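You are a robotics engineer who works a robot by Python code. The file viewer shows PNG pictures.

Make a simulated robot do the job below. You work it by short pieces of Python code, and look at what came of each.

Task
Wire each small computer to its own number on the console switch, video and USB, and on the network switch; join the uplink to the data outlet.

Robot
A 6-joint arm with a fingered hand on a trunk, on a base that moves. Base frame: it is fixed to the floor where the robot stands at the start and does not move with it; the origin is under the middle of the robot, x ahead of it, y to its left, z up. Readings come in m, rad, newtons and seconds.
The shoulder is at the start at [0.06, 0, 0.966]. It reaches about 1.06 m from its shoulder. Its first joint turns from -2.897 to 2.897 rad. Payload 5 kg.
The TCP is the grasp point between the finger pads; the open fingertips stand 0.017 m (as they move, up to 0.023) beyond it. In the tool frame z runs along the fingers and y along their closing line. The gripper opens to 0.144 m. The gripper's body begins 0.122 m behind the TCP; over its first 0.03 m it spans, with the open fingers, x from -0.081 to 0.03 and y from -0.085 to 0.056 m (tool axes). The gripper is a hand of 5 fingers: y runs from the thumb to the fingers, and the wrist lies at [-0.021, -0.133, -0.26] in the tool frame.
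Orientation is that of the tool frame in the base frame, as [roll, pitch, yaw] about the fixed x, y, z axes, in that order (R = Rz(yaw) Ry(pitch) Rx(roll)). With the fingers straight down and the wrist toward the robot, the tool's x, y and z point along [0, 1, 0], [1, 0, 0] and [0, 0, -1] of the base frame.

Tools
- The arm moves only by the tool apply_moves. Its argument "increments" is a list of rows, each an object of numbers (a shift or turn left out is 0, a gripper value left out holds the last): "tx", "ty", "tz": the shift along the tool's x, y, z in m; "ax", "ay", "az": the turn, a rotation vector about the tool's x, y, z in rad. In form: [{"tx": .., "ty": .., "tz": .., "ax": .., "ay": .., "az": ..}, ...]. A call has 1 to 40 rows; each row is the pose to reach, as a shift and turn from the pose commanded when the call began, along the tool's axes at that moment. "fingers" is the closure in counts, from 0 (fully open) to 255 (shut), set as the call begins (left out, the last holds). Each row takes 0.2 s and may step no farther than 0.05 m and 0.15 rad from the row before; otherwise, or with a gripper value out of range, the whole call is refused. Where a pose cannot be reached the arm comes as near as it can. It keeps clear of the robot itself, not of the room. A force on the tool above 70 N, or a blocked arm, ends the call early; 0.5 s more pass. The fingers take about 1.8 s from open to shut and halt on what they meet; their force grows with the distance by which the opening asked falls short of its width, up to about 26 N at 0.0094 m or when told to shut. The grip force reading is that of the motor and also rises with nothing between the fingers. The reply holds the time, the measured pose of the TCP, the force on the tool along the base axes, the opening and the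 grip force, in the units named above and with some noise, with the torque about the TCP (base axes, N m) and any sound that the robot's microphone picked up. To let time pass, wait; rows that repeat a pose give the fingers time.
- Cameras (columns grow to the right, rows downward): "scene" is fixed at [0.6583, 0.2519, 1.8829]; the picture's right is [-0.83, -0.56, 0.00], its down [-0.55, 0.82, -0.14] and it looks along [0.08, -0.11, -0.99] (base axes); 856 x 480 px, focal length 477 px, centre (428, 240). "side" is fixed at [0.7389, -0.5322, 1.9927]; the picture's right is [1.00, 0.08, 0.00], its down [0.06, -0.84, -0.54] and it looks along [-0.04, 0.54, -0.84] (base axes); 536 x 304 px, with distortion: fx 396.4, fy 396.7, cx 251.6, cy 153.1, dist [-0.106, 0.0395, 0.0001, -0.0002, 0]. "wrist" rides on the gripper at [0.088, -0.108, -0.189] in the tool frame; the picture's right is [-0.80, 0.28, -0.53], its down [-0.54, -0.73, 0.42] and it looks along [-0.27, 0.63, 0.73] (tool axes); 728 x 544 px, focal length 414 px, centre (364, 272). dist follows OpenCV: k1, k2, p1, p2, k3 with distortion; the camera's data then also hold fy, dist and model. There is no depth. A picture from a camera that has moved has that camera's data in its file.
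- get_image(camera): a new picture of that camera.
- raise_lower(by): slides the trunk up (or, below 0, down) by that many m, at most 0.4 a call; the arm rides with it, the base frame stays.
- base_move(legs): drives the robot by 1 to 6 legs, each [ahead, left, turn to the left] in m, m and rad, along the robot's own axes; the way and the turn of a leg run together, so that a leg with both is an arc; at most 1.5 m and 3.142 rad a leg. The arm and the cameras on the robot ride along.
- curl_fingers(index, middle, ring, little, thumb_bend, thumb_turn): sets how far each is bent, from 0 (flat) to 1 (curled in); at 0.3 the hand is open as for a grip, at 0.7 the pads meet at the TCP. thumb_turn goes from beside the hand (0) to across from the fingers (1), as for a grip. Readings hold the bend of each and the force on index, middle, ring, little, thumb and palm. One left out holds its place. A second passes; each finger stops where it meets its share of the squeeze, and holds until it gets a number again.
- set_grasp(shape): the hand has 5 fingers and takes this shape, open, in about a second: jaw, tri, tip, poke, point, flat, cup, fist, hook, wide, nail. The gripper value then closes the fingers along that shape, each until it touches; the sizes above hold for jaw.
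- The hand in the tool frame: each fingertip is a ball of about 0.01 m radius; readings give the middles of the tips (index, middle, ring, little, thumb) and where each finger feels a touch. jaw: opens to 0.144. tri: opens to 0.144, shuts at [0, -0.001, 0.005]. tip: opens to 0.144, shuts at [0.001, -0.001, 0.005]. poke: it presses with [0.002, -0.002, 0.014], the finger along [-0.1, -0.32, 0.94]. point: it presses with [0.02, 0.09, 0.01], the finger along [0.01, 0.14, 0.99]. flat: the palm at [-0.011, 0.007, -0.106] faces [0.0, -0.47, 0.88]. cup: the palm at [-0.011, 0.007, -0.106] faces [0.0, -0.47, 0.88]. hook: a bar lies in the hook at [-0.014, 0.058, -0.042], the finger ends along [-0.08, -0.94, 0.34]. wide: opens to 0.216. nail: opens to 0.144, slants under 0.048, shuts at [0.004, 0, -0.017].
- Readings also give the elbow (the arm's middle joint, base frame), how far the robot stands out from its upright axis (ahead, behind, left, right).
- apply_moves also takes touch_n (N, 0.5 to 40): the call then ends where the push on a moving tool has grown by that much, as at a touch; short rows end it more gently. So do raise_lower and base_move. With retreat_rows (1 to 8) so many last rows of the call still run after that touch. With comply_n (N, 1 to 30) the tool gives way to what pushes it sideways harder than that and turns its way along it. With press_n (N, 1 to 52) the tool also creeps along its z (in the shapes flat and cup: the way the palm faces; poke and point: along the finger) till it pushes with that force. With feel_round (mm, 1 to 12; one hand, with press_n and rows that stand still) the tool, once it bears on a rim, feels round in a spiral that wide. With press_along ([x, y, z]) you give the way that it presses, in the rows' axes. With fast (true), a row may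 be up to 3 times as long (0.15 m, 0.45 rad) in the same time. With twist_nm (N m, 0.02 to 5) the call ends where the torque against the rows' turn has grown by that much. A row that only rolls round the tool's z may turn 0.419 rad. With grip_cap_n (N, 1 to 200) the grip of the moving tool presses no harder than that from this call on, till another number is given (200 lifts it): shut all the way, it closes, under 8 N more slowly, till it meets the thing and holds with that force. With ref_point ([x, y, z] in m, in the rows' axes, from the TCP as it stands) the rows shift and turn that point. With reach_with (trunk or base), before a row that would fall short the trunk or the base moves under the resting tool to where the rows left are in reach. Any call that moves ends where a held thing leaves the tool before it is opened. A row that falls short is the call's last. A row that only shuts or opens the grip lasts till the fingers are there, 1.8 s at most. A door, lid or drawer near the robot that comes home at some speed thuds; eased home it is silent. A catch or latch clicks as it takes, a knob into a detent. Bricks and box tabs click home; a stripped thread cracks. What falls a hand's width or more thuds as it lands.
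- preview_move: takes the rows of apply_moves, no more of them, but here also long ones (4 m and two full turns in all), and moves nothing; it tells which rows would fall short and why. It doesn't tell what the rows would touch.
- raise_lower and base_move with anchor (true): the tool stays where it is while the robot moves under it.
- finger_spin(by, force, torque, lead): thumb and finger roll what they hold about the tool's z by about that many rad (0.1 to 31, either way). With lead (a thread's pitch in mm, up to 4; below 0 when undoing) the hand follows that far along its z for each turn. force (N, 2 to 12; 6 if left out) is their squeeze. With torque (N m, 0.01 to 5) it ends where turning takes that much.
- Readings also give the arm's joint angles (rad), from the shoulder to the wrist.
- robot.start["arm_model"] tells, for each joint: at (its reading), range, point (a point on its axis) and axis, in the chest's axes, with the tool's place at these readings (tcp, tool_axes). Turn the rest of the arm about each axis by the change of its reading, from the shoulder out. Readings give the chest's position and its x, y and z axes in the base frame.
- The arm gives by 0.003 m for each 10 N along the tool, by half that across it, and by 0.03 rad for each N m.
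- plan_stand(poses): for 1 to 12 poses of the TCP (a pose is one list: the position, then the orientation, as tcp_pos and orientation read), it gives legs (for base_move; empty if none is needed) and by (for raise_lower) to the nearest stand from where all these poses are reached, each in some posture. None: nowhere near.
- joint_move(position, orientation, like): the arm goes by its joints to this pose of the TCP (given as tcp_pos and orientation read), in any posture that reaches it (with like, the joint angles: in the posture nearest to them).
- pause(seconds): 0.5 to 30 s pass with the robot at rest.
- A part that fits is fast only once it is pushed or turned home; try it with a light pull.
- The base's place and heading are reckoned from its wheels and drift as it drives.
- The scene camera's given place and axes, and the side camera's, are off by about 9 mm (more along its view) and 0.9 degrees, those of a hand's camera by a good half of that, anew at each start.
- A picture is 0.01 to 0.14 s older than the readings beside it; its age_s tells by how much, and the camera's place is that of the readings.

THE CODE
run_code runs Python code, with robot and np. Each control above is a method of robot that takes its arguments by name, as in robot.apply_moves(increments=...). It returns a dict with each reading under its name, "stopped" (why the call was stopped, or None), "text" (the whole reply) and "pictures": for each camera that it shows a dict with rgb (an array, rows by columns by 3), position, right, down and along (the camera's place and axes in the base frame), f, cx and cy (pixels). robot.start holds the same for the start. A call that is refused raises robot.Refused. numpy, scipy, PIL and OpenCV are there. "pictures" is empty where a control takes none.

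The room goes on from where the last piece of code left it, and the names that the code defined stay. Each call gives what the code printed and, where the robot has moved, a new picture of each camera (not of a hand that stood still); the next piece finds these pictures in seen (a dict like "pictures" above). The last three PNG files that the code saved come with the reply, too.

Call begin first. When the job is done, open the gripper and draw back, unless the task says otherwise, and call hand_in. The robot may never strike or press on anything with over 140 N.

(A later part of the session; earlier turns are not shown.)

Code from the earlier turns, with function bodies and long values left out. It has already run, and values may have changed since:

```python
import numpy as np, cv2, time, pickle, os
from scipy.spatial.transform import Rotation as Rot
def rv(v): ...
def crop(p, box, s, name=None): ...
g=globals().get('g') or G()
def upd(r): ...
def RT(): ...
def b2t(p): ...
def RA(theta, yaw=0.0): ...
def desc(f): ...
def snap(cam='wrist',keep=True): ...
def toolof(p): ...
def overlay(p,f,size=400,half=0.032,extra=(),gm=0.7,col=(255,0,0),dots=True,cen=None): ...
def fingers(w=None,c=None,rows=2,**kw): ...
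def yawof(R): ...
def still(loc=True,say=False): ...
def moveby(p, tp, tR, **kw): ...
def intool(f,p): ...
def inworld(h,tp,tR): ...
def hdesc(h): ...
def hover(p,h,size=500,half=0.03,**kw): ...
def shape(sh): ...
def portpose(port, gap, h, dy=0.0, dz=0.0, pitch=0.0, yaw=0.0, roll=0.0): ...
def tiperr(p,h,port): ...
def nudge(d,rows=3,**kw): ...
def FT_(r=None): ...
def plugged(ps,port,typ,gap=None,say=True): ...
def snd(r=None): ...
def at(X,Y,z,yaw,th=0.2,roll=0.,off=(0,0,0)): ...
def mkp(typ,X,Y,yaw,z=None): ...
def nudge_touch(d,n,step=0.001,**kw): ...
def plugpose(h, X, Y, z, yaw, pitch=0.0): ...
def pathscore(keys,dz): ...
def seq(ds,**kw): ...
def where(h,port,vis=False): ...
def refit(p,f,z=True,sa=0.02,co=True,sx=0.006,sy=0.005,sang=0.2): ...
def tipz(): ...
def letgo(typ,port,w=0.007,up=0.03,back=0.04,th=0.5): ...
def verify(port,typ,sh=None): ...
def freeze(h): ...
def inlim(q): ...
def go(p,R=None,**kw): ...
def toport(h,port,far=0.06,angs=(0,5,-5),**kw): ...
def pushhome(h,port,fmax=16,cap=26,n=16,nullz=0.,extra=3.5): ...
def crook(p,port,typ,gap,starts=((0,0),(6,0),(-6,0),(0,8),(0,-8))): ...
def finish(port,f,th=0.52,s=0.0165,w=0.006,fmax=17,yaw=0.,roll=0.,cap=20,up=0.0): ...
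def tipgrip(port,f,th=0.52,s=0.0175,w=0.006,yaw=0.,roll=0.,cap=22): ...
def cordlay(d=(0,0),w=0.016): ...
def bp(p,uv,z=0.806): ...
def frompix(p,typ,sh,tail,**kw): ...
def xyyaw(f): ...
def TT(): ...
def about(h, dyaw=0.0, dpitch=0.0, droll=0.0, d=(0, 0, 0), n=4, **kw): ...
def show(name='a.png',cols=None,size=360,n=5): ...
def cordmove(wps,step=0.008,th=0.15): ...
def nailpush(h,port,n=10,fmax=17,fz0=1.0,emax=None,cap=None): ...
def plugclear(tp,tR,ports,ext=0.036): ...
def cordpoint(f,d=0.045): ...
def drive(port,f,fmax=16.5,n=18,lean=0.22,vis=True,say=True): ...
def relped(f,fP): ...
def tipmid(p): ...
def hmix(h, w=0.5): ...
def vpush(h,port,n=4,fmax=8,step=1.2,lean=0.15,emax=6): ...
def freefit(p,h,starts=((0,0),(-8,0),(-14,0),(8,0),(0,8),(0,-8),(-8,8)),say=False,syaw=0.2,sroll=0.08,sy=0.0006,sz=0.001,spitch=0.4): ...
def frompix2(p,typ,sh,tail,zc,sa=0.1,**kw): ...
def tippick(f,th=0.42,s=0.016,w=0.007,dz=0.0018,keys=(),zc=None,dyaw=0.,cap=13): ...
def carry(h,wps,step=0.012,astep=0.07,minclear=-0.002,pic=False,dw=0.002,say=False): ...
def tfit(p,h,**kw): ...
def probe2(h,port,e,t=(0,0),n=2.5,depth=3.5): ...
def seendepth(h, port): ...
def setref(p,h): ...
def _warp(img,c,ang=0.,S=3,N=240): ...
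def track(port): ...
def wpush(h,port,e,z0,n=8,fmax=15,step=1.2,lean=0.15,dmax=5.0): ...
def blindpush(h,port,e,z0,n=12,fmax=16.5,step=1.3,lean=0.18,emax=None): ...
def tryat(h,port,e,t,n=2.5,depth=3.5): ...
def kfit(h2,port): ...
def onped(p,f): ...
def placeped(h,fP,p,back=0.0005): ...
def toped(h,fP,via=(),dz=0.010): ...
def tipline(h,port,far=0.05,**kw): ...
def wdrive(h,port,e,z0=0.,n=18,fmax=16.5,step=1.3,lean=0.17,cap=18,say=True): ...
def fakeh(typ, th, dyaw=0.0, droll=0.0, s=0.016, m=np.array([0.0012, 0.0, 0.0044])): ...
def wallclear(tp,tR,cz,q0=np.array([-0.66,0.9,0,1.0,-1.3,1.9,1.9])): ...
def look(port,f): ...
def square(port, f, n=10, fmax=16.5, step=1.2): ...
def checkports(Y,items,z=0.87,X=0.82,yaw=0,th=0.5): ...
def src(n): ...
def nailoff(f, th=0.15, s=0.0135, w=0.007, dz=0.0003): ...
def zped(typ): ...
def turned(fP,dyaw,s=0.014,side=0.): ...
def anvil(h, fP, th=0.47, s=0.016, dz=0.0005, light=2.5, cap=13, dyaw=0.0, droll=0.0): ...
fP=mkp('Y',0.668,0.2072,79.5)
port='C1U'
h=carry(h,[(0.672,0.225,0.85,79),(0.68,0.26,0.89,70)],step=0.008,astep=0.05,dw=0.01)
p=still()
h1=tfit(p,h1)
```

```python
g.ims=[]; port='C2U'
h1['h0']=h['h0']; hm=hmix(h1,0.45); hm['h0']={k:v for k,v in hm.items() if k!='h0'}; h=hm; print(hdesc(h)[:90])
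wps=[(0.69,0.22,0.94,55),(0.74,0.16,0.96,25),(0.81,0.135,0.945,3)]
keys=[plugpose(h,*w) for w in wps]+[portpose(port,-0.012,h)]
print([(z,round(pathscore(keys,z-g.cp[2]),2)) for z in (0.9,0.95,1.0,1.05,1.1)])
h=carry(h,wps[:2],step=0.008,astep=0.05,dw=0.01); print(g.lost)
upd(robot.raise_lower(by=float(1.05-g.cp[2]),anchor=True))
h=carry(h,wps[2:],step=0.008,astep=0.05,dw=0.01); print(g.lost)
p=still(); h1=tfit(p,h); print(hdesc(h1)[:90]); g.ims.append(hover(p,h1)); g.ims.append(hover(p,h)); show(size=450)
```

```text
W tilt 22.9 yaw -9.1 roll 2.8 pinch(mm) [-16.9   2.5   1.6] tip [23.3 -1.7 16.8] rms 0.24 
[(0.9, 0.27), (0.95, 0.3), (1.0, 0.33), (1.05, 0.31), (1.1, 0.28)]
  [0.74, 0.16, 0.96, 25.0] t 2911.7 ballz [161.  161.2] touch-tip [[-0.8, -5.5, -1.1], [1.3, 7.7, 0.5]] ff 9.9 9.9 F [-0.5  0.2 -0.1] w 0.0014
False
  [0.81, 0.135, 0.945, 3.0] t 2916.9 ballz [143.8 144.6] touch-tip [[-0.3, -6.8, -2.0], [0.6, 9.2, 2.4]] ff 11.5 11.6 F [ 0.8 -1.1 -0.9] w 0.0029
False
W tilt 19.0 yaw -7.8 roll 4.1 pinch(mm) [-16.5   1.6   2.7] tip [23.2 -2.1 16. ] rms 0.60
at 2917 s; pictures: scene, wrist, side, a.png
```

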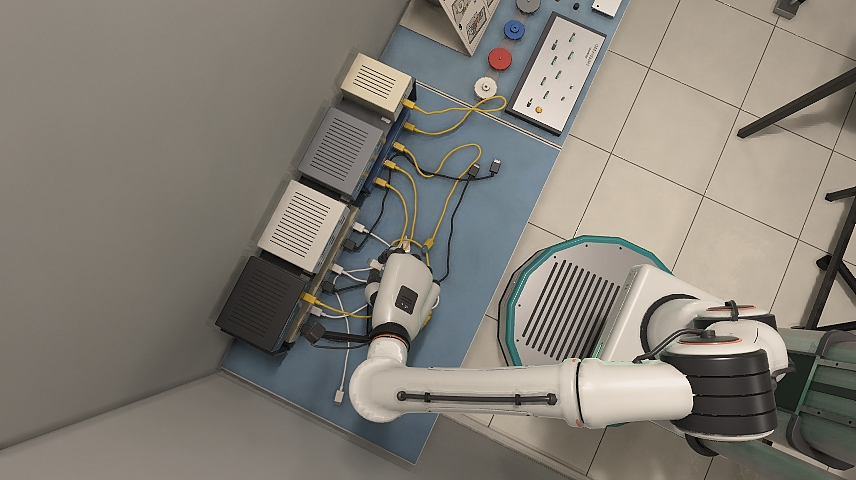

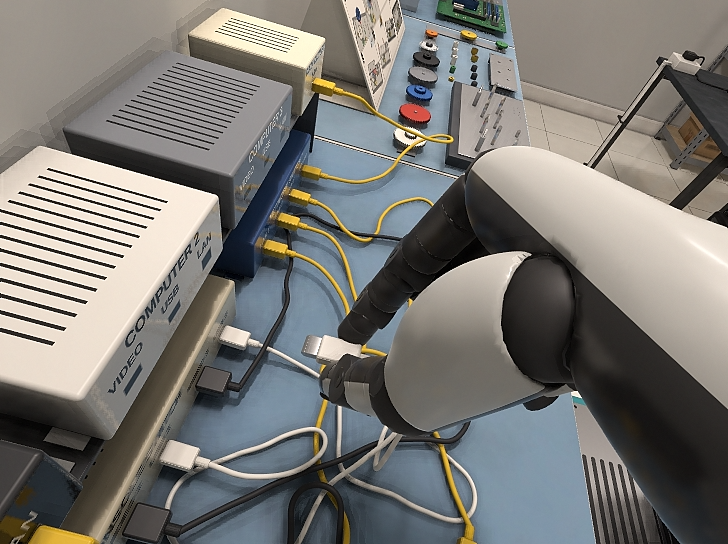

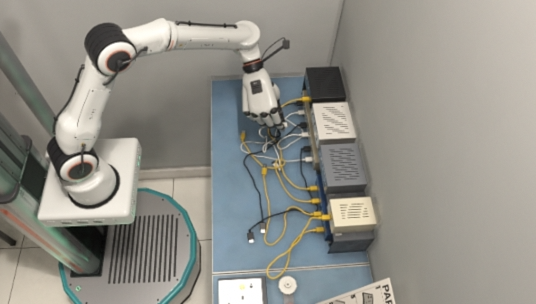

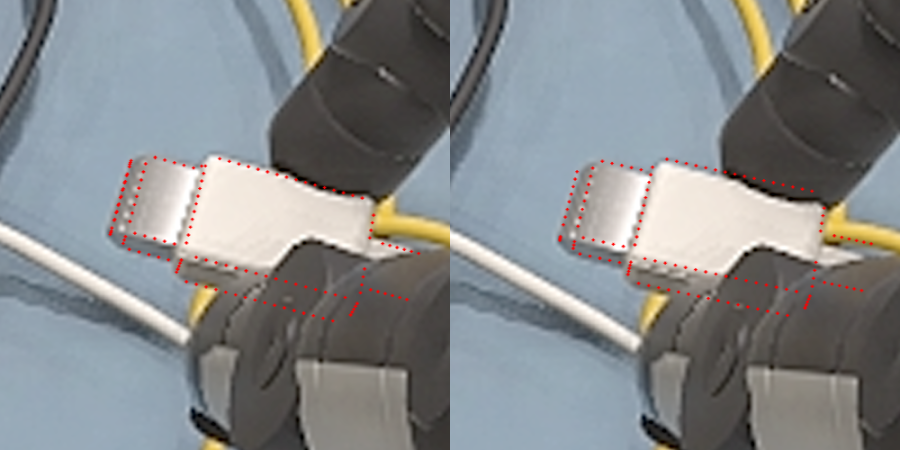

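```python
g.ims=[]
def tipline2(h,port,w=0.35,far=0.04,**kw):
    h0=h['h0']
    if far:
        go(*portpose(port,far,h,**kw),step=0.008,astep=0.05,minclear=-0.004,say=False)
    p=still(); h1=tfit(p,h); h1['h0']=h0; hm=hmix(h1,w); hm['h0']=h0; print('far ',hdesc(h1)[:88])
    moveby(p,*portpose(port,0.014,hm,**kw),step=0.005,astep=0.04,minclear=-0.012,touch_n=6,say=False)
    p=still(); h1=tfit(p,hm); h1['h0']=h0; h2=hmix(h1,w); hm=dict(hm); hm['pos']=0.5*(hm['pos']+h2['pos']); hm['R']=hm['R']@rv(0.5*Rot.from_matrix(hm['R'].T@h2['R']).as_rotvec())
    print('line',hdesc(h1)[:88],'\n use',hdesc(hm)[:80],*[x.round(1) for x in tiperr(p,hm,port)],tipz())
    setref(p,hm); g.ims.append(hover(p,hm))
    moveby(p,*portpose(port,0.005,hm,**kw),step=0.004,minclear=-0.012,touch_n=5,say=False)
    for it in range(3):
        upd(robot.pause(seconds=0.5)); e,a,_=where(hm,port); print('  near',e.round(1),a.round(1),g.lastp.get('loc'))
        if abs(e[1])<0.35 and abs(e[2])<0.6: break
        if it<2: seq([(min(1.0,-2.5-e[0]),*(-e[1:]*0.75))]*3)
    g.snap=False; return hm,e
h1['h0']=h['h0']; hm=hmix(h1,0.35); hm['h0']=h['h0']
hm,e=tipline2(hm,port)
e,e2=tryat(hm,port,e,(0,0)); show(size=450)
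```

```text
far  W tilt 16.8 yaw -7.8 roll 4.2 pinch(mm) [-16.4   1.2   2.8] tip [23.5 -2.4 15.1] rms 0.5
line W tilt 17.0 yaw -7.5 roll 3.8 pinch(mm) [-16.3   1.3   2.8] tip [23.4 -2.2 15.1] rms 0.5 
 use W tilt 19.0 yaw -8.2 roll 3.6 pinch(mm) [-16.4   1.7   2.4] tip [23.2 -2.1 15.6] [-15.1  -0.5   1. ] [-0.3  0.1 -0.1] t 2921.8 ballz [133.  132.1] touch-tip [[0.6, -6.8, -2.0], [0.2, 8.2, 0.3]] ff 10.9 10.9 F [ 0.2  0.3 -0.5] w 0.0035
  near [-4.8  1.2 -1.1] [ 0.2  0.2 -0.1] (9, 0.14, array([-0.3, -0.8,  0.2, -0.4,  0.1, -0.3]))
  near [-3.8 -0.1 -0.2] [ 0.2  0.3 -0.1] (9, 0.15, array([ 0.1, -0.4, -0.1, -0.1, -0.1,  0. ]))
  try (0, 0) stop [ 0.2 -0.3  0.7] F [-2.1  0.5  0. ] Ty 0.01 ff 15.1 w 0.0027 
    on [ 0.6 -0.6  0.6] F [-4.4  0.3  0.5] Ty 0.05 ff 18.6 w 0.0036 
     seen [ 0.  -1.2  1. ] turn 0.0 match 0.96 [0.01 0.05 0.  ]
at 2929 s; pictures: scene, wrist, side, a.png
```

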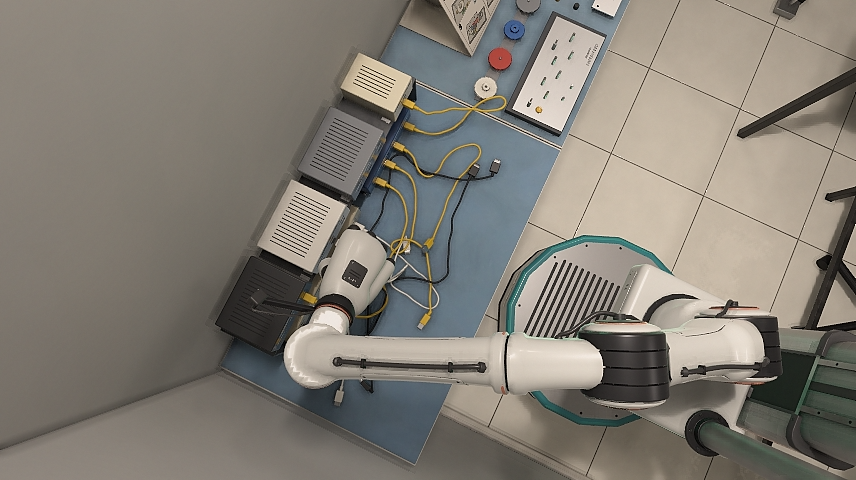

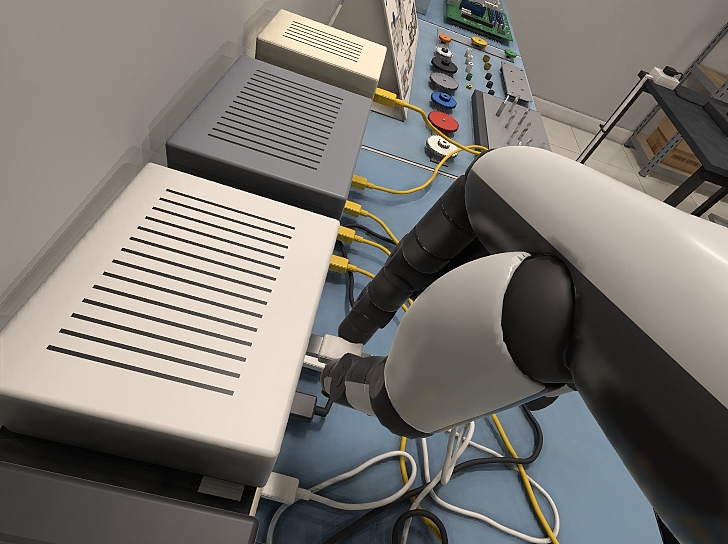

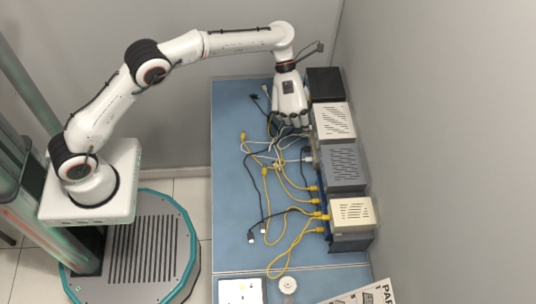

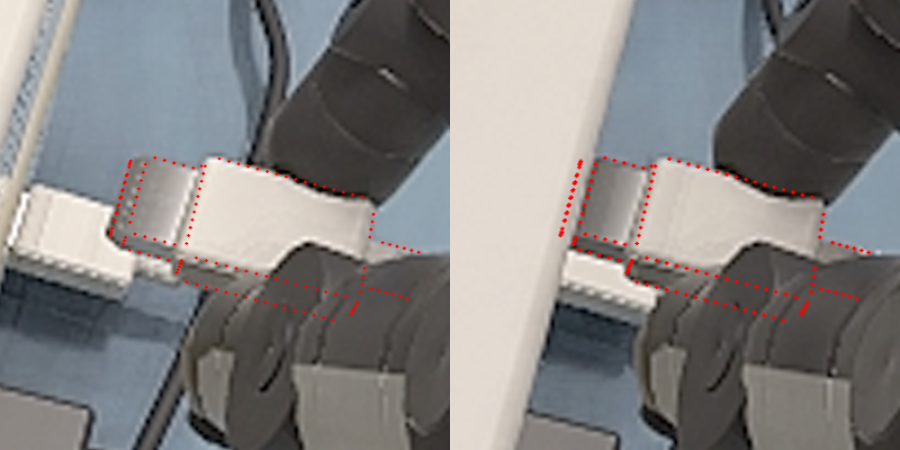

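```python
g.ims=[]
for t in [(0.3,-0.9),(1.3,0.3),(-0.8,-1.6)]:
    e,e2=tryat(hm,port,e,t)
    if e2[0]>=0.75 or e[0]>1.7: break
show(size=450)
```

```text
try (0.3, -0.9) stop [ 0.3  1.3 -0.3] F [-2.8 -0.   0.2] Ty 0.03 ff 17.9 w 0.0023 
    on [ 0.6  0.4 -0.6] F [-5.  -0.2  0.1] Ty 0.04 ff 19.6 w 0.0034 
     seen [-0.3  1.3 -1. ] turn -3.0 match 0.95 [-0.02  0.04  0.01]
  try (1.3, 0.3) stop [0.7 0.8 0.5] F [-1.2  0.7  0.5] Ty -0.03 ff 10.0 w 0.0029 
    on [1.3 0.6 0.2] F [-2.9  0.2  0.9] Ty -0.04 ff 19.7 w 0.0044 
     seen [ 0.7 -0.6  1. ] turn 3.0 match 0.94 [ 0.   -0.04 -0.01]
  try (-0.8, -1.6) stop [-0.3 -0.1 -1.6] F [-1.2  0.1 -0.1] Ty -0.01 ff 10.5 w 0.0012 
    on [ 0.4 -0.1 -1.7] F [-3.  -0.3  0.1] Ty 0.03 ff 18.5 w 0.0023 
     seen [-0.7  0.  -1.7] turn -1.0 match 0.94 [-0.02  0.03 -0.04]
at 2944 s; pictures: scene, wrist, side, a.png
```

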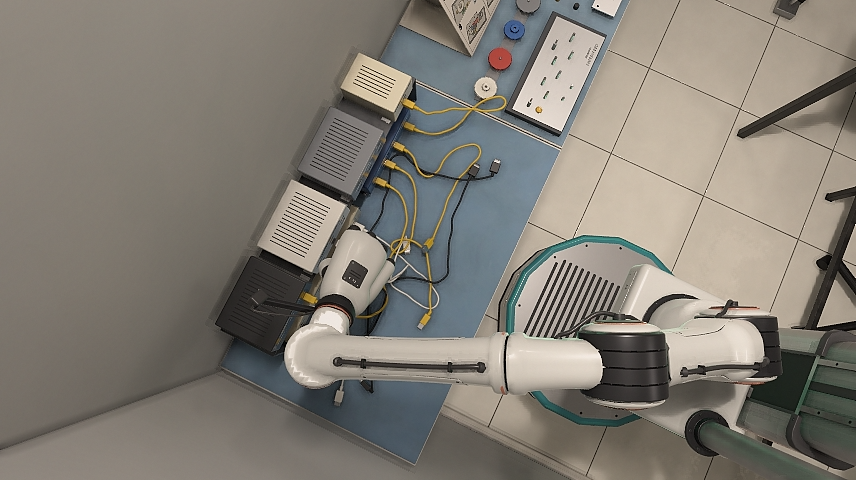

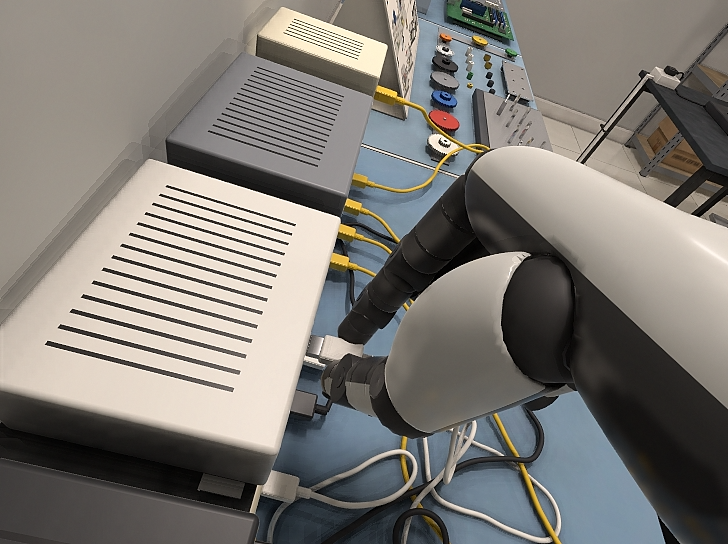

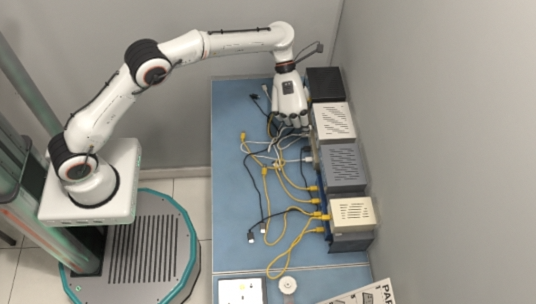

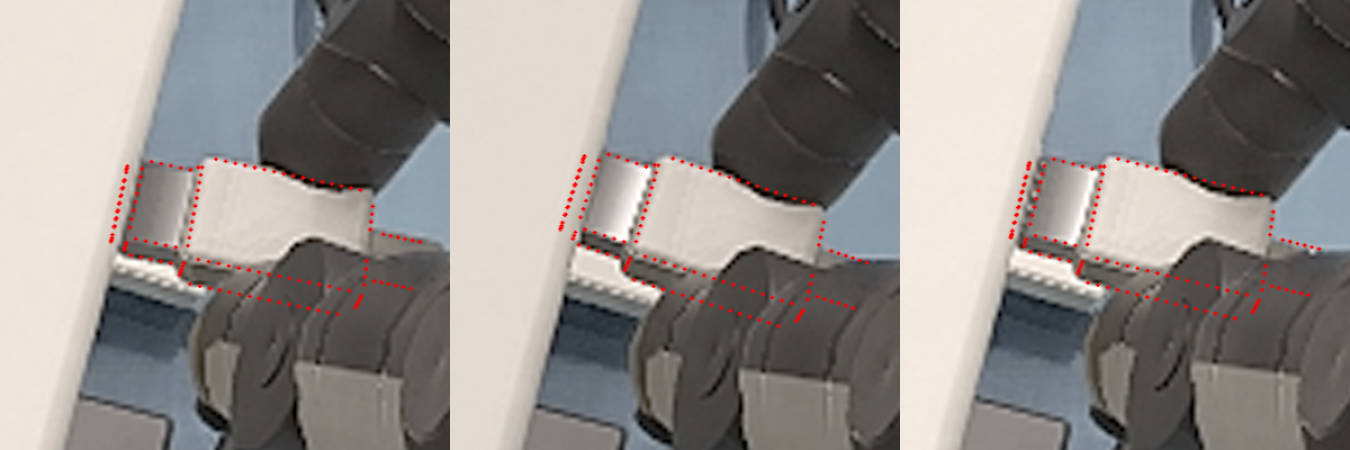

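```python
g.ims=[]
for t in [(0.7,0.8),(1.2,0.3)]:
    e,e2=tryat(hm,port,e,t)
    if e2[0]>=0.55 or e[0]>1.7: break
if e2[0]>=0.55:
    for k in range(7):
        F=FT_(); d=[np.clip((F[1]-0.2*F[0])*0.3,-0.5,0.5),np.clip((0.8-e[2])*0.4,-0.4,0.4)]; seq([(1.2,*d)]*4)
        e,a,_=where(hm,port); r,e2,w,sc=track(port); F=FT_(); print('  push',e.round(1),'F',F.round(1),'ff',g.r['finger forces'][0],'| seen',e2.round(1),'turn %.0f m %.2f'%(w,sc),snd() or '')
        if e[0]+0.2*F[0]>4.2 or F[0]<-14 or (F[0]<-9 and e2[0]<1.0 and sc>0.8): break
    g.ims.append(hover(g.lastp,r,size=400))
show(size=450)
```

```text
try (0.7, 0.8) stop [0.7 0.6 0.9] F [-1.6 -0.1  0. ] Ty 0.01 ff 10.4 w 0.0012 
    on [0.6 0.3 0.2] F [-3.1  0.3  0.5] Ty -0.01 ff 18.7 w 0.0023 
     seen [ 0.5 -0.5  0.7] turn 0.0 match 0.92 [-0.02 -0.01 -0.07]
  try (1.2, 0.3) stop [1.7 1.8 1.3] F [-1.6 -0.8  0. ] Ty 0.01 ff 10.9 w 0.0027 
    on [1.9 1.2 1.1] F [-2.9 -0.9  0.3] Ty 0.00 ff 19.0 w 0.0014 
     seen [1.4 0.1 1.8] turn 2.0 match 0.89 [-0.02  0.    0.  ]
  push [3.  1.2 0.4] F [-4.5 -0.3  1. ] ff 20.1 | seen [2.7 0.  1.1] turn 2 m 0.87 
  push [3.5 1.1 0.7] F [-5.8  0.   1.3] ff 20.0 | seen [2.9 0.  1.4] turn 2 m 0.88 
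  push [4.3 1.2 0.7] F [-7.1 -0.3  1.1] ff 20.1 | seen [3.6 0.3 1.3] turn 2 m 0.88 
  push [4.6 1.4 0.6] F [-8.4  0.2  0.9] ff 21.0 | seen [4.1 0.1 1.4] turn 2 m 0.88 
  push [5.5 1.9 1. ] F [-11.1  -0.9   1. ] ff 21.4 | seen [4.8 0.5 2. ] turn 2 m 0.89 
  push [6.5 2.  0.5] F [-13.2  -0.9   1.3] ff 21.3 | seen [5.8 0.3 1.6] turn 3 m 0.87 
  push [6.9 2.4 0.5] F [-14.2  -1.7   1.6] ff 21.5 | seen [6.2 0.6 1.7] turn 3 m 0.87
at 2962 s; pictures: scene, wrist, side, a.png
```

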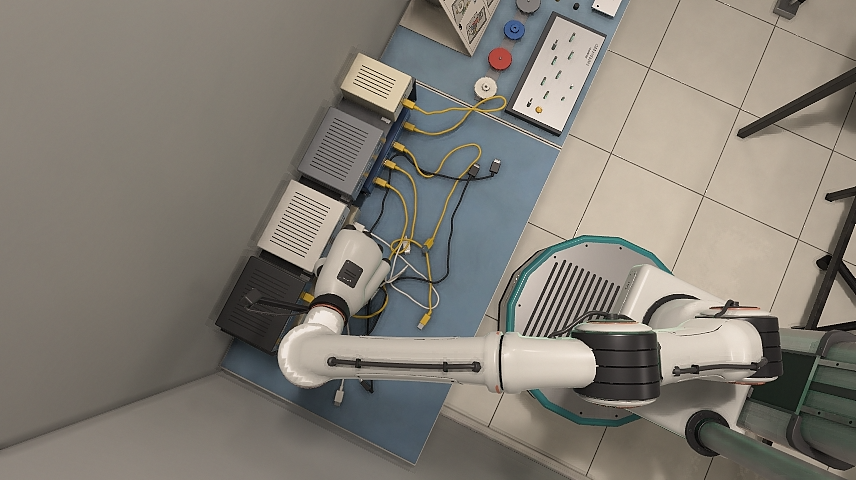

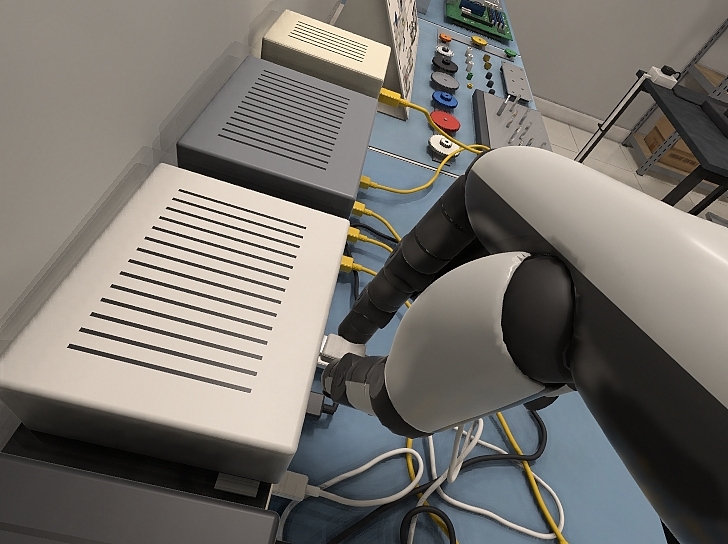

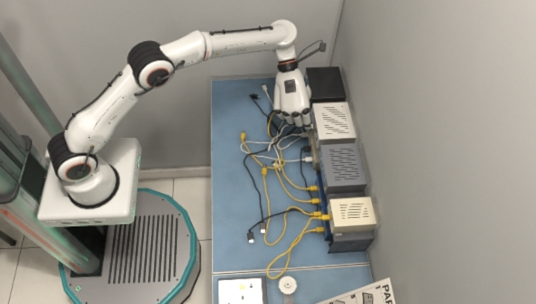

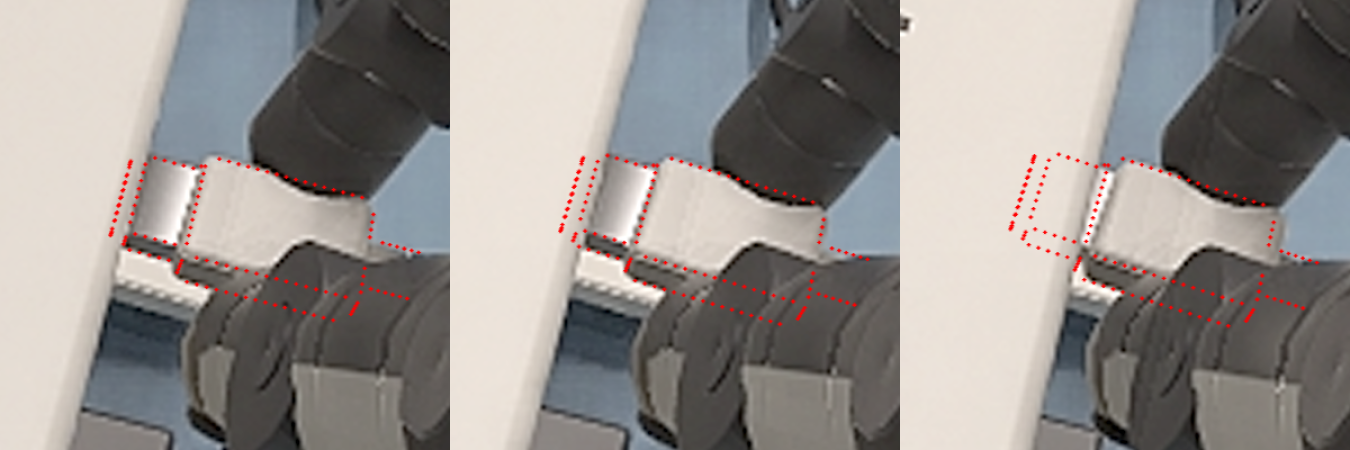

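```python
g.ims=[]
letgo('W','C2U',w=0.008); shape('tip'); f=verify('C2U','W')
f=tipgrip('C2U',f,th=0.54,s=0.016,yaw=0.04,cap=14)
p=still(); f=plugged(p,'C2U','W',gap=f['gap']); f['D']=g.DIM['W']; h0=intool(f,p); h0.pop('h0',None); print(hdesc(h0)[:90]); g.ims.append(hover(p,h0)); show(size=450)
```

```text
C2U gap 3.7 mm off [ 0.3 -0.1] ypr [-5.6 -2.2  3.1] rms 0.24
  pinch err [-0.2 -0.9 -0.2] F [-0.3  0.   0.1] [0.1, 0.0, 0.0, 0.0, 0.2, 0.0]
  pinch err [ 0.5  0.3 -0.2] F [-0.1  0.1 -0.2] [0.0, 0.0, 0.0, 0.0, 0.0, 0.1]
C2U gap 3.7 mm off [ 0.4 -0.5] ypr [-5.1 -3.6  3.8] rms 0.13
  shut t 2987.0 ballz [130.4 130.1] touch-tip [[-0.7, -7.6, 0.3], [-1.1, 8.7, -1.2]] ff 12.3 11.8 F [ 0.5 -0.7  0.1] w 0.0152
C2U gap 4.1 mm off [-0.2  0.1] ypr [-0.5  0.3  1.9] rms 0.12
W tilt 31.2 yaw 2.8 roll 1.8 pinch(mm) [-15.6   1.1  -0.7] tip [21.4  2.4 17.2] rms 0.12 s
at 2988 s; pictures: scene, wrist, side, a.png
```

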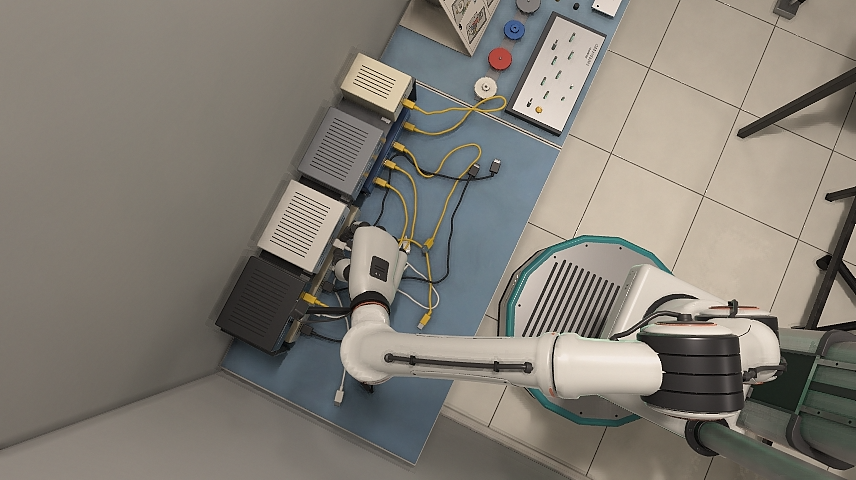

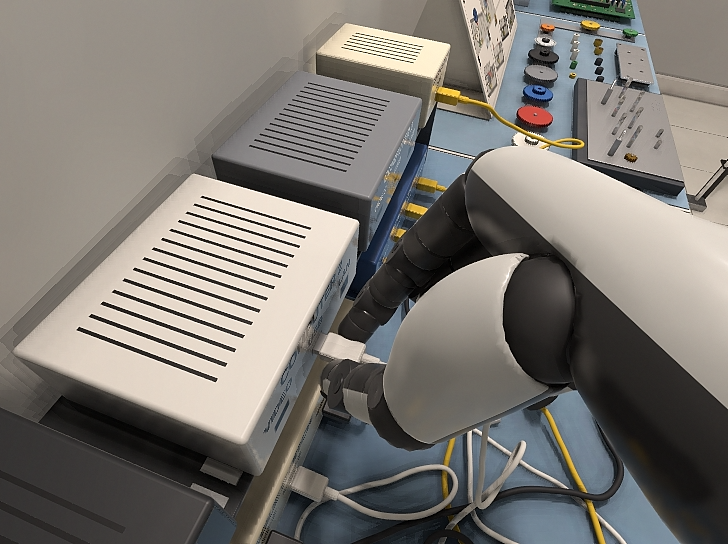

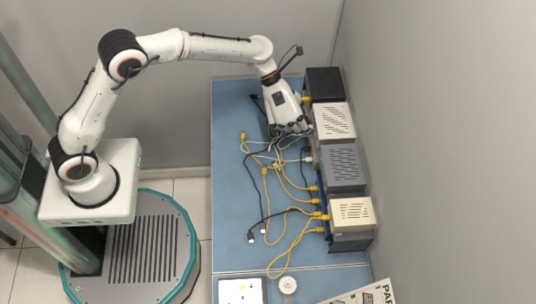

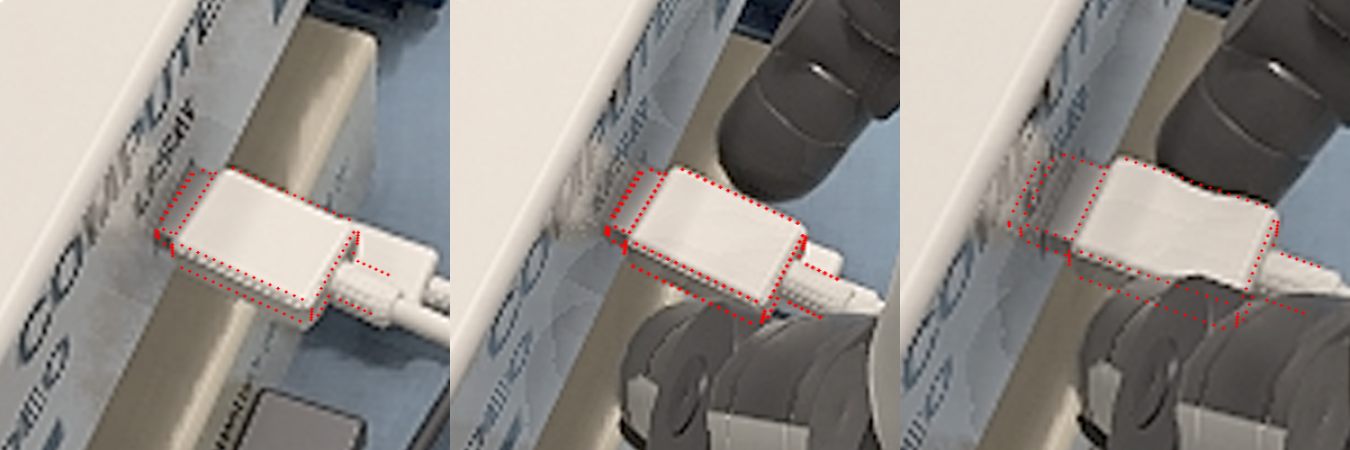

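```python
g.ims=[]
def pullout(n=14,step=1.5,fmax=18):
    x0=b2t(g.p)[0]
    for k in range(n):
        F=FT_(); seq([(-step,float(np.clip((F[1]-0.15*F[0])*0.3,-0.5,0.5)),float(np.clip(F[2]*0.3,-0.5,0.5)))]*3); F=FT_(); d=(x0-b2t(g.p)[0])*1000
        print('  pull %.1f'%d,F.round(1),g.r['finger forces'][0],g.r['width'],snd() or '')
        if F[0]>fmax or (d>5 and abs(F[0])<1.2): break
pullout()
seq([(-3,0,0),(-6,0,0),(-10,0,0),(-14,0,0),(-14,0,0)])
p=still(); h=dict(h0); h['h0']=h0; h1=tfit(p,h); print(hdesc(h1)[:90],tipz()); g.ims.append(hover(p,h1)); h1['h0']=h0; h=hmix(h1,0.5); h['h0']={k:v for k,v in h.items() if k!='h0'}
print(wallclear(*portpose('C1U',-0.012,h),g.cp[2]),plugclear(*portpose('C1U',-0.012,h),['C1L'])); show(size=450)
```

```text
pull 0.4 [4.1 0.2 0. ] 11.6 0.0151 
  pull 2.7 [ 3.9 -0.5  0.1] 11.9 0.0151 
  pull 4.5 [-0.2 -0.4 -0.7] 11.8 0.0147 
  pull 5.7 [-0.3 -0.4 -0.1] 11.8 0.0139 
W tilt 31.7 yaw 1.7 roll 2.5 pinch(mm) [-15.    0.9  -1.1] tip [21.1  1.7 16.7] rms 0.16 s t 2991.9 ballz [130.8 132.5] touch-tip [[1.2, -7.1, -0.1], [0.2, 8.4, -0.1]] ff 11.8 11.7 F [-0.1 -0.1  0. ] w 0.013
(0.0, 0.89, 0.99, 0.02, 'j6', 0.0166) (0.0, 0.89, (np.float64(0.0166), 'hand(0.007, 0.046, -0.046)', 'dev'), {'C1L': (np.float64(0.0035), 'hand(0.003, 0.031, -0.016)')})
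at 2992 s; pictures: scene, wrist, side, a.png
```

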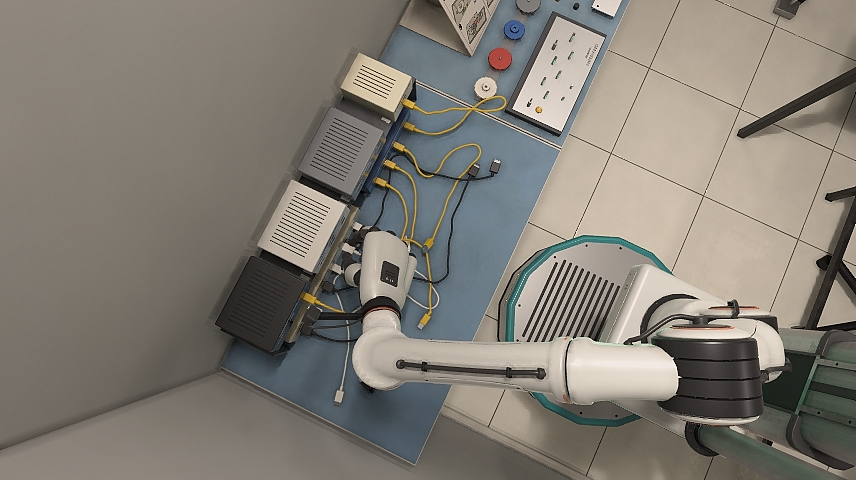

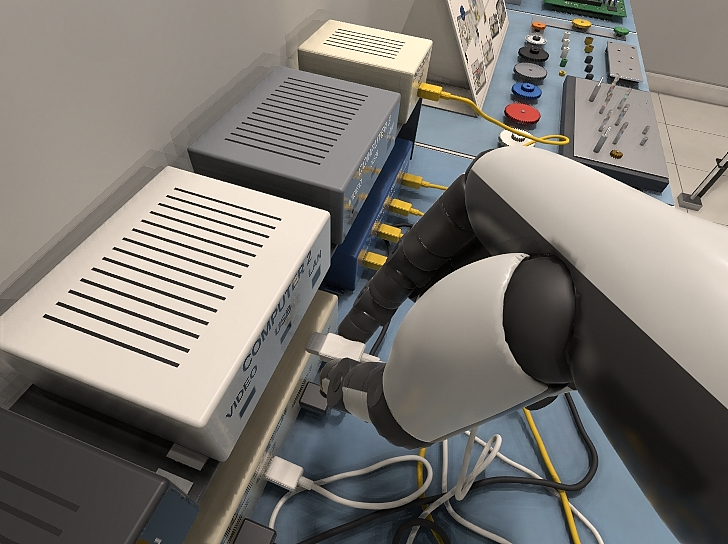

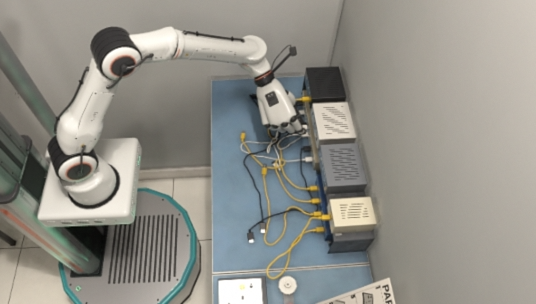

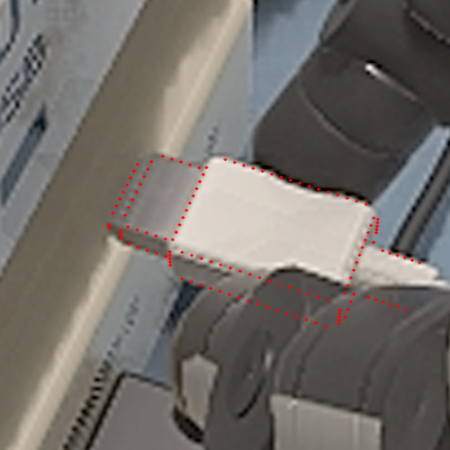

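```python
g.ims=[]; port='C1U'
h=carry(h,[(0.80,0.135,0.945,0),(0.74,0.18,0.965,5),(0.73,0.25,0.965,5),(0.75,0.298,0.955,3),(0.81,0.298,0.94,0)],step=0.008,astep=0.05,dw=0.005,minclear=0.003); print(g.lost)
hm,e=tipline2(h,port,w=0.6)
e,e2=tryat(hm,port,e,(0,0)); show(size=450)
```

```text
[0.81, 0.298, 0.94, 0.0] t 3003.1 ballz [140.3 140.2] touch-tip [[0.9, -6.2, -0.8], [-1.1, 7.6, 0.1]] ff 12.2 12.2 F [ 0.2  0.2 -0.3] w 0.014
False
far  W tilt 29.7 yaw 1.2 roll 2.5 pinch(mm) [-15.3   0.1  -1.6] tip [22.   0.6 15.7] rms 0.23
line W tilt 31.6 yaw 0.7 roll 2.0 pinch(mm) [-15.1  -0.1  -1.5] tip [21.4  0.2 16.4] rms 0.26 
 use W tilt 31.2 yaw 1.7 roll 2.2 pinch(mm) [-15.4   0.1  -0.9] tip [21.4  0.8 16.9]  [-13.3   0.5  -0.9] [ 0.4  0.5 -0.2] t 3007.6 ballz [129.6 128.8] touch-tip [[1.5, -7.0, 0.0], [0.0, 9.1, 0.4]] ff 12.1 12.2 F [-0.4  0.1 -0.5] w 0.0142
  near [-5.3  0.7 -0.3] [-0.1  0.1 -0.1] (17, 1.6, array([-0.6,  0.2, -0.9, -0.3, -0.2,  0.7]))
  near [-4.1 -0.1 -0.1] [-0.1  0.2 -0.1] (17, 1.53, array([-0.5, -0.2, -0.7, -0.3, -0.7,  0.9]))
  try (0, 0) stop [ 1.1 -1.  -0.3] F [-2.1  0.1  0.1] Ty -0.03 ff 12.6 w 0.0136 
    on [ 1.  -0.9 -0.4] F [-1.5 -1.2 -0. ] Ty -0.02 ff 12.6 w 0.0136 
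    on [ 2.1 -0.5  0.5] F [-3.6 -0.6 -0.2] Ty 0.02 ff 12.6 w 0.0136 
     seen [ 1.9 -0.6  0.5] turn 0.0 match 0.95 [-0.02  0.02 -0.01]
at 3016 s; pictures: scene, wrist, side, a.png
```

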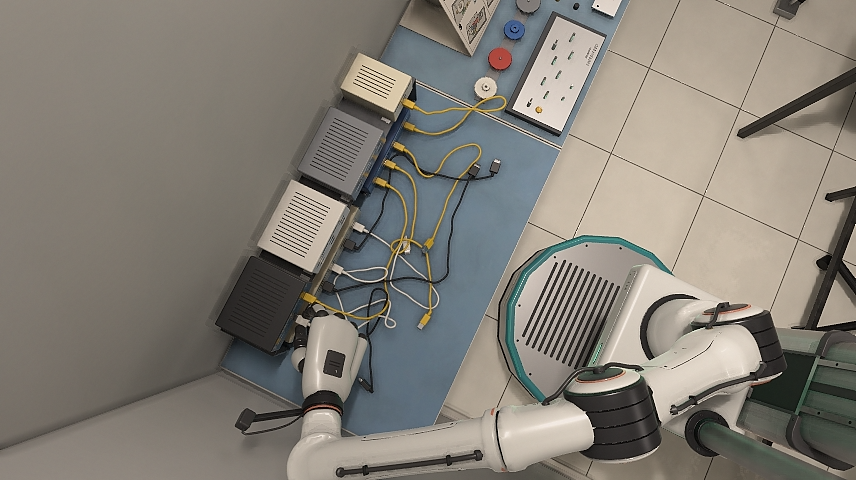

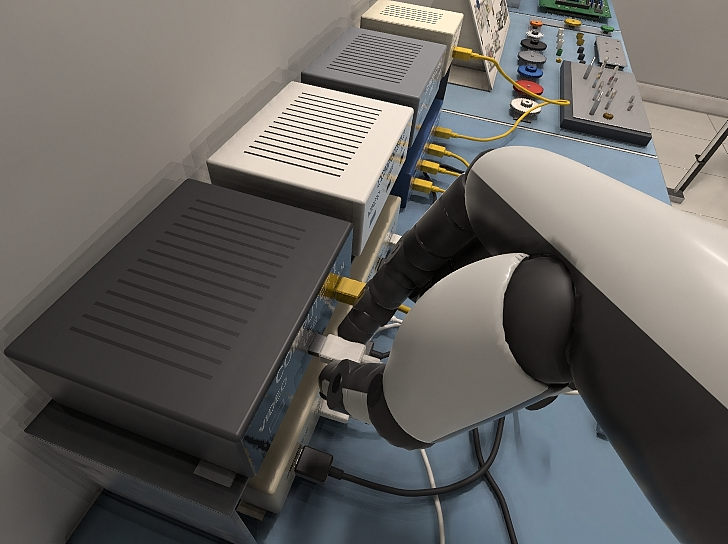

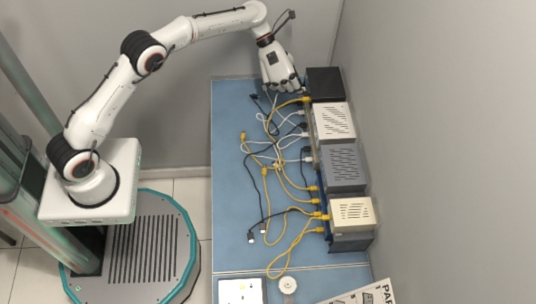

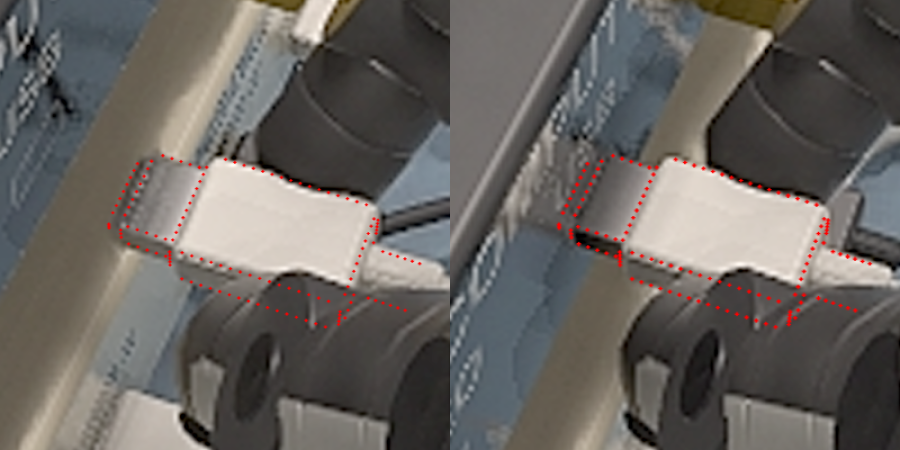

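```python
g.ims=[]
e,e2=wdrive(hm,port,e,lean=0.2); show(size=400)
```

```text
push [ 2.7 -0.4  0.4] F [-4.  -0.8  0.1] ff 12.7 w 0.0136 | seen [ 2.3 -0.5  0.4] turn 0 m 0.96 
  push [ 3.7 -0.5  0.4] F [-6.5 -0.9 -0.2] ff 12.6 w 0.0136 | seen [ 2.9 -0.6  0.4] turn 0 m 0.95 
  push [ 4.5 -0.2 -0.4] F [-7.9 -0.4 -0.3] ff 12.4 w 0.0134 | seen [ 3.4 -0.9 -0.2] turn 1 m 0.95 
  push [ 4.9 -0.1  0. ] F [-9.3 -0.7 -0.1] ff 12.6 w 0.0133 | seen [ 3.7 -0.5  0.1] turn 0 m 0.94 
  push [ 5.5 -0.  -0.3] F [-11.2  -1.   -0.4] ff 13.2 w 0.0133 | seen [ 3.9 -0.9 -0.1] turn 1 m 0.93 
  push [ 5.9  0.2 -0.1] F [-10.5  -1.5   0.6] ff 16.5 w 0.0127 | seen [ 4.5 -0.8  0.2] turn 0 m 0.92 
  push [ 6.6  0.8 -0.1] F [-12.4  -2.3   0.7] ff 17.3 w 0.0127 | seen [ 5.  -0.7  0.5] turn 1 m 0.91 
  push [ 9.4  0.7 -0.3] F [-10.6  -2.2   0. ] ff 18.3 w 0.0145 | seen [ 7.8 -0.3  0.1] turn 0 m 0.90 ['heard: snap']
  push [10.   1.1  0.6] F [-11.1  -2.6  -0.6] ff 18.2 w 0.0146 | seen [8.4 0.  0.9] turn 0 m 0.89 
  push [10.4  0.8  0.5] F [-13.   -2.7  -0.6] ff 18.0 w 0.0146 | seen [ 8.4 -0.2  0.7] turn 0 m 0.88 
  push [11.4  0.6 -0.4] F [-15.7  -2.9  -0.7] ff 18.4 w 0.0146 | seen [ 9.2 -0.5 -0.2] turn 0 m 0.88 
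  push [11.2  0.9  0.2] F [-17.1  -3.3  -1.4] ff 18.3 w 0.0146 | seen [ 8.6 -0.2  0.3] turn 0 m 0.88 
t 3027.6 ballz [131.1 129.5] touch-tip [[0.1, -6.8, -0.4], [0.9, 7.2, -0.6]] ff 18.3 15.2 F [-17.1  -3.3  -1.4] w 0.0146
at 3028 s; pictures: scene, wrist, side, a.png
```

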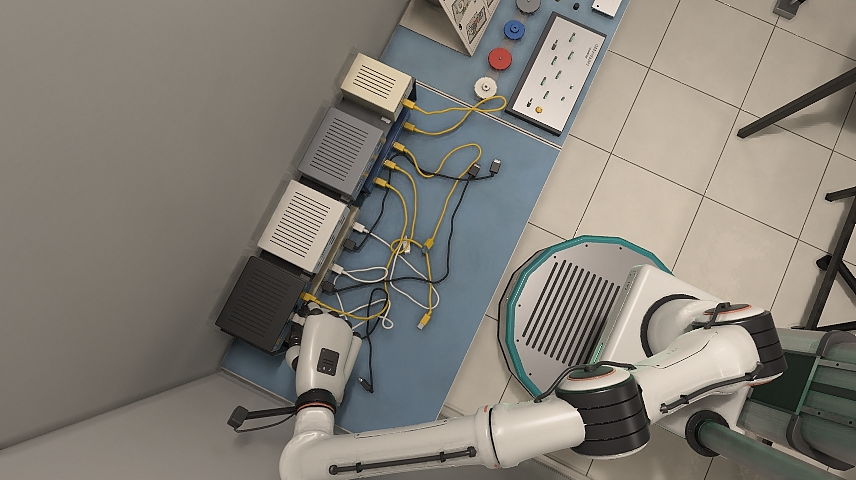

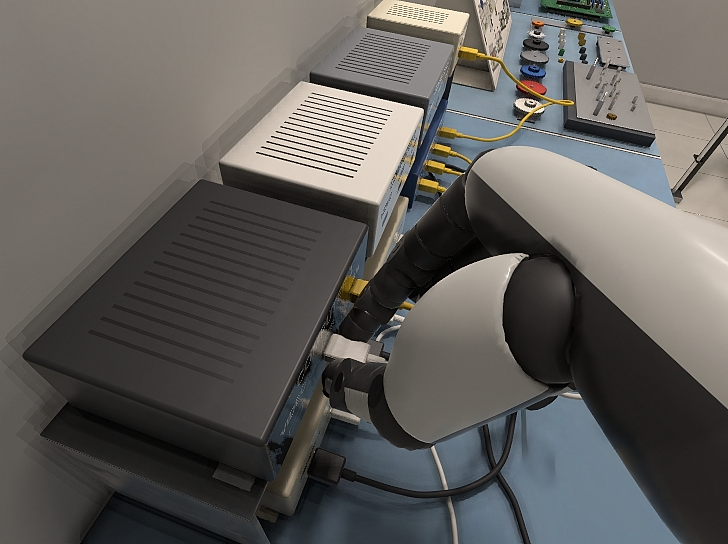

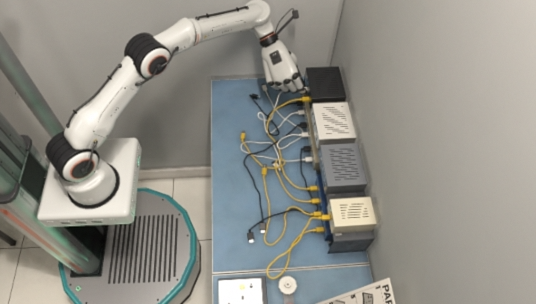

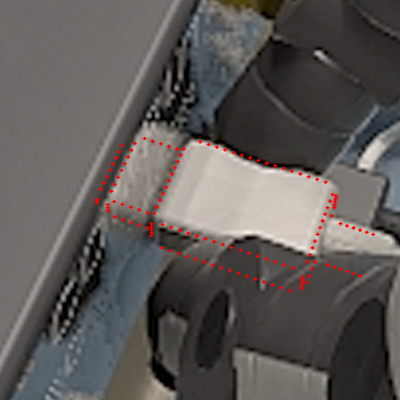

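```python
g.ims=[]
letgo('W','C1U',w=0.006)
go(*at(0.845,0.295,0.9314+0.036,8,0.5),step=0.01,minclear=0.003,say=False); p=still()
f=plugged(p,'C1U','W'); g.ims.append(overlay(p,f,450,0.035)); plugged(p,'C1L','Y')
go(*at(0.70,0.26,1.0,20,0.5),step=0.012,minclear=0.003,say=False)
def tp_(): t=np.array(g.r['fingertips'])*1000; return 'idx %s th %s bend %s'%(t[0].round(1),t[4].round(1),g.r['bend'])
fingers(0.0196); print(tp_())
for i,t in ((0.66,0.66),(0.70,0.61),(0.74,0.56),(0.78,0.52),(0.82,0.47),(0.86,0.43)):
    upd(robot.curl_fingers(index=i,thumb_bend=t)); print(i,t,tp_()); 
    if i in (0.74,0.82): g.ims.append(crop(snap(keep=False),(230,220,480,470),1.8))
shape('tip'); show(size=450)
```

```text
C1U gap -0.4 mm off [ 0.1 -0.1] ypr [0.1 0.7 1.1] rms 0.18
C1L gap -0.1 mm off [-0.2 -0. ] ypr [ 0.  -0.   0.7] rms 0.38
idx [ 1.8 12.4  4. ] th [  1.7 -15.1   2.3] bend [0.69, 0.95, 0.97, 0.98, 0.65, 1.0]
0.66 0.66 idx [ 7.5 16.7  4.8] th [ -0.4 -17.5   4.4] bend [0.66, 0.93, 0.95, 0.97, 0.66, 1.0]
0.7 0.61 idx [ 7.7 10.1  6.2] th [ -1.8 -26.8   3.8] bend [0.7, 0.93, 0.95, 0.97, 0.62, 1.0]
0.74 0.56 idx [ 6.6 -1.8 -1.1] th [ -2.  -35.7   3.1] bend [0.74, 0.93, 0.95, 0.97, 0.6, 1.0]
0.78 0.52 idx [  6.6 -12.1 -12.7] th [ -2.7 -42.5   4.5] bend [0.78, 0.93, 0.95, 0.97, 0.6, 1.0]
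0.82 0.47 idx [  5.8 -19.9 -25.3] th [ -5.  -54.8   4.1] bend [0.82, 0.93, 0.95, 0.97, 0.37, 1.0]
0.86 0.43 idx [  6.2 -22.1 -40.5] th [ -4.4 -57.8   3.5] bend [0.86, 0.93, 0.95, 0.97, 0.37, 1.0]
at 3046 s; pictures: scene, wrist, side, a.png
```

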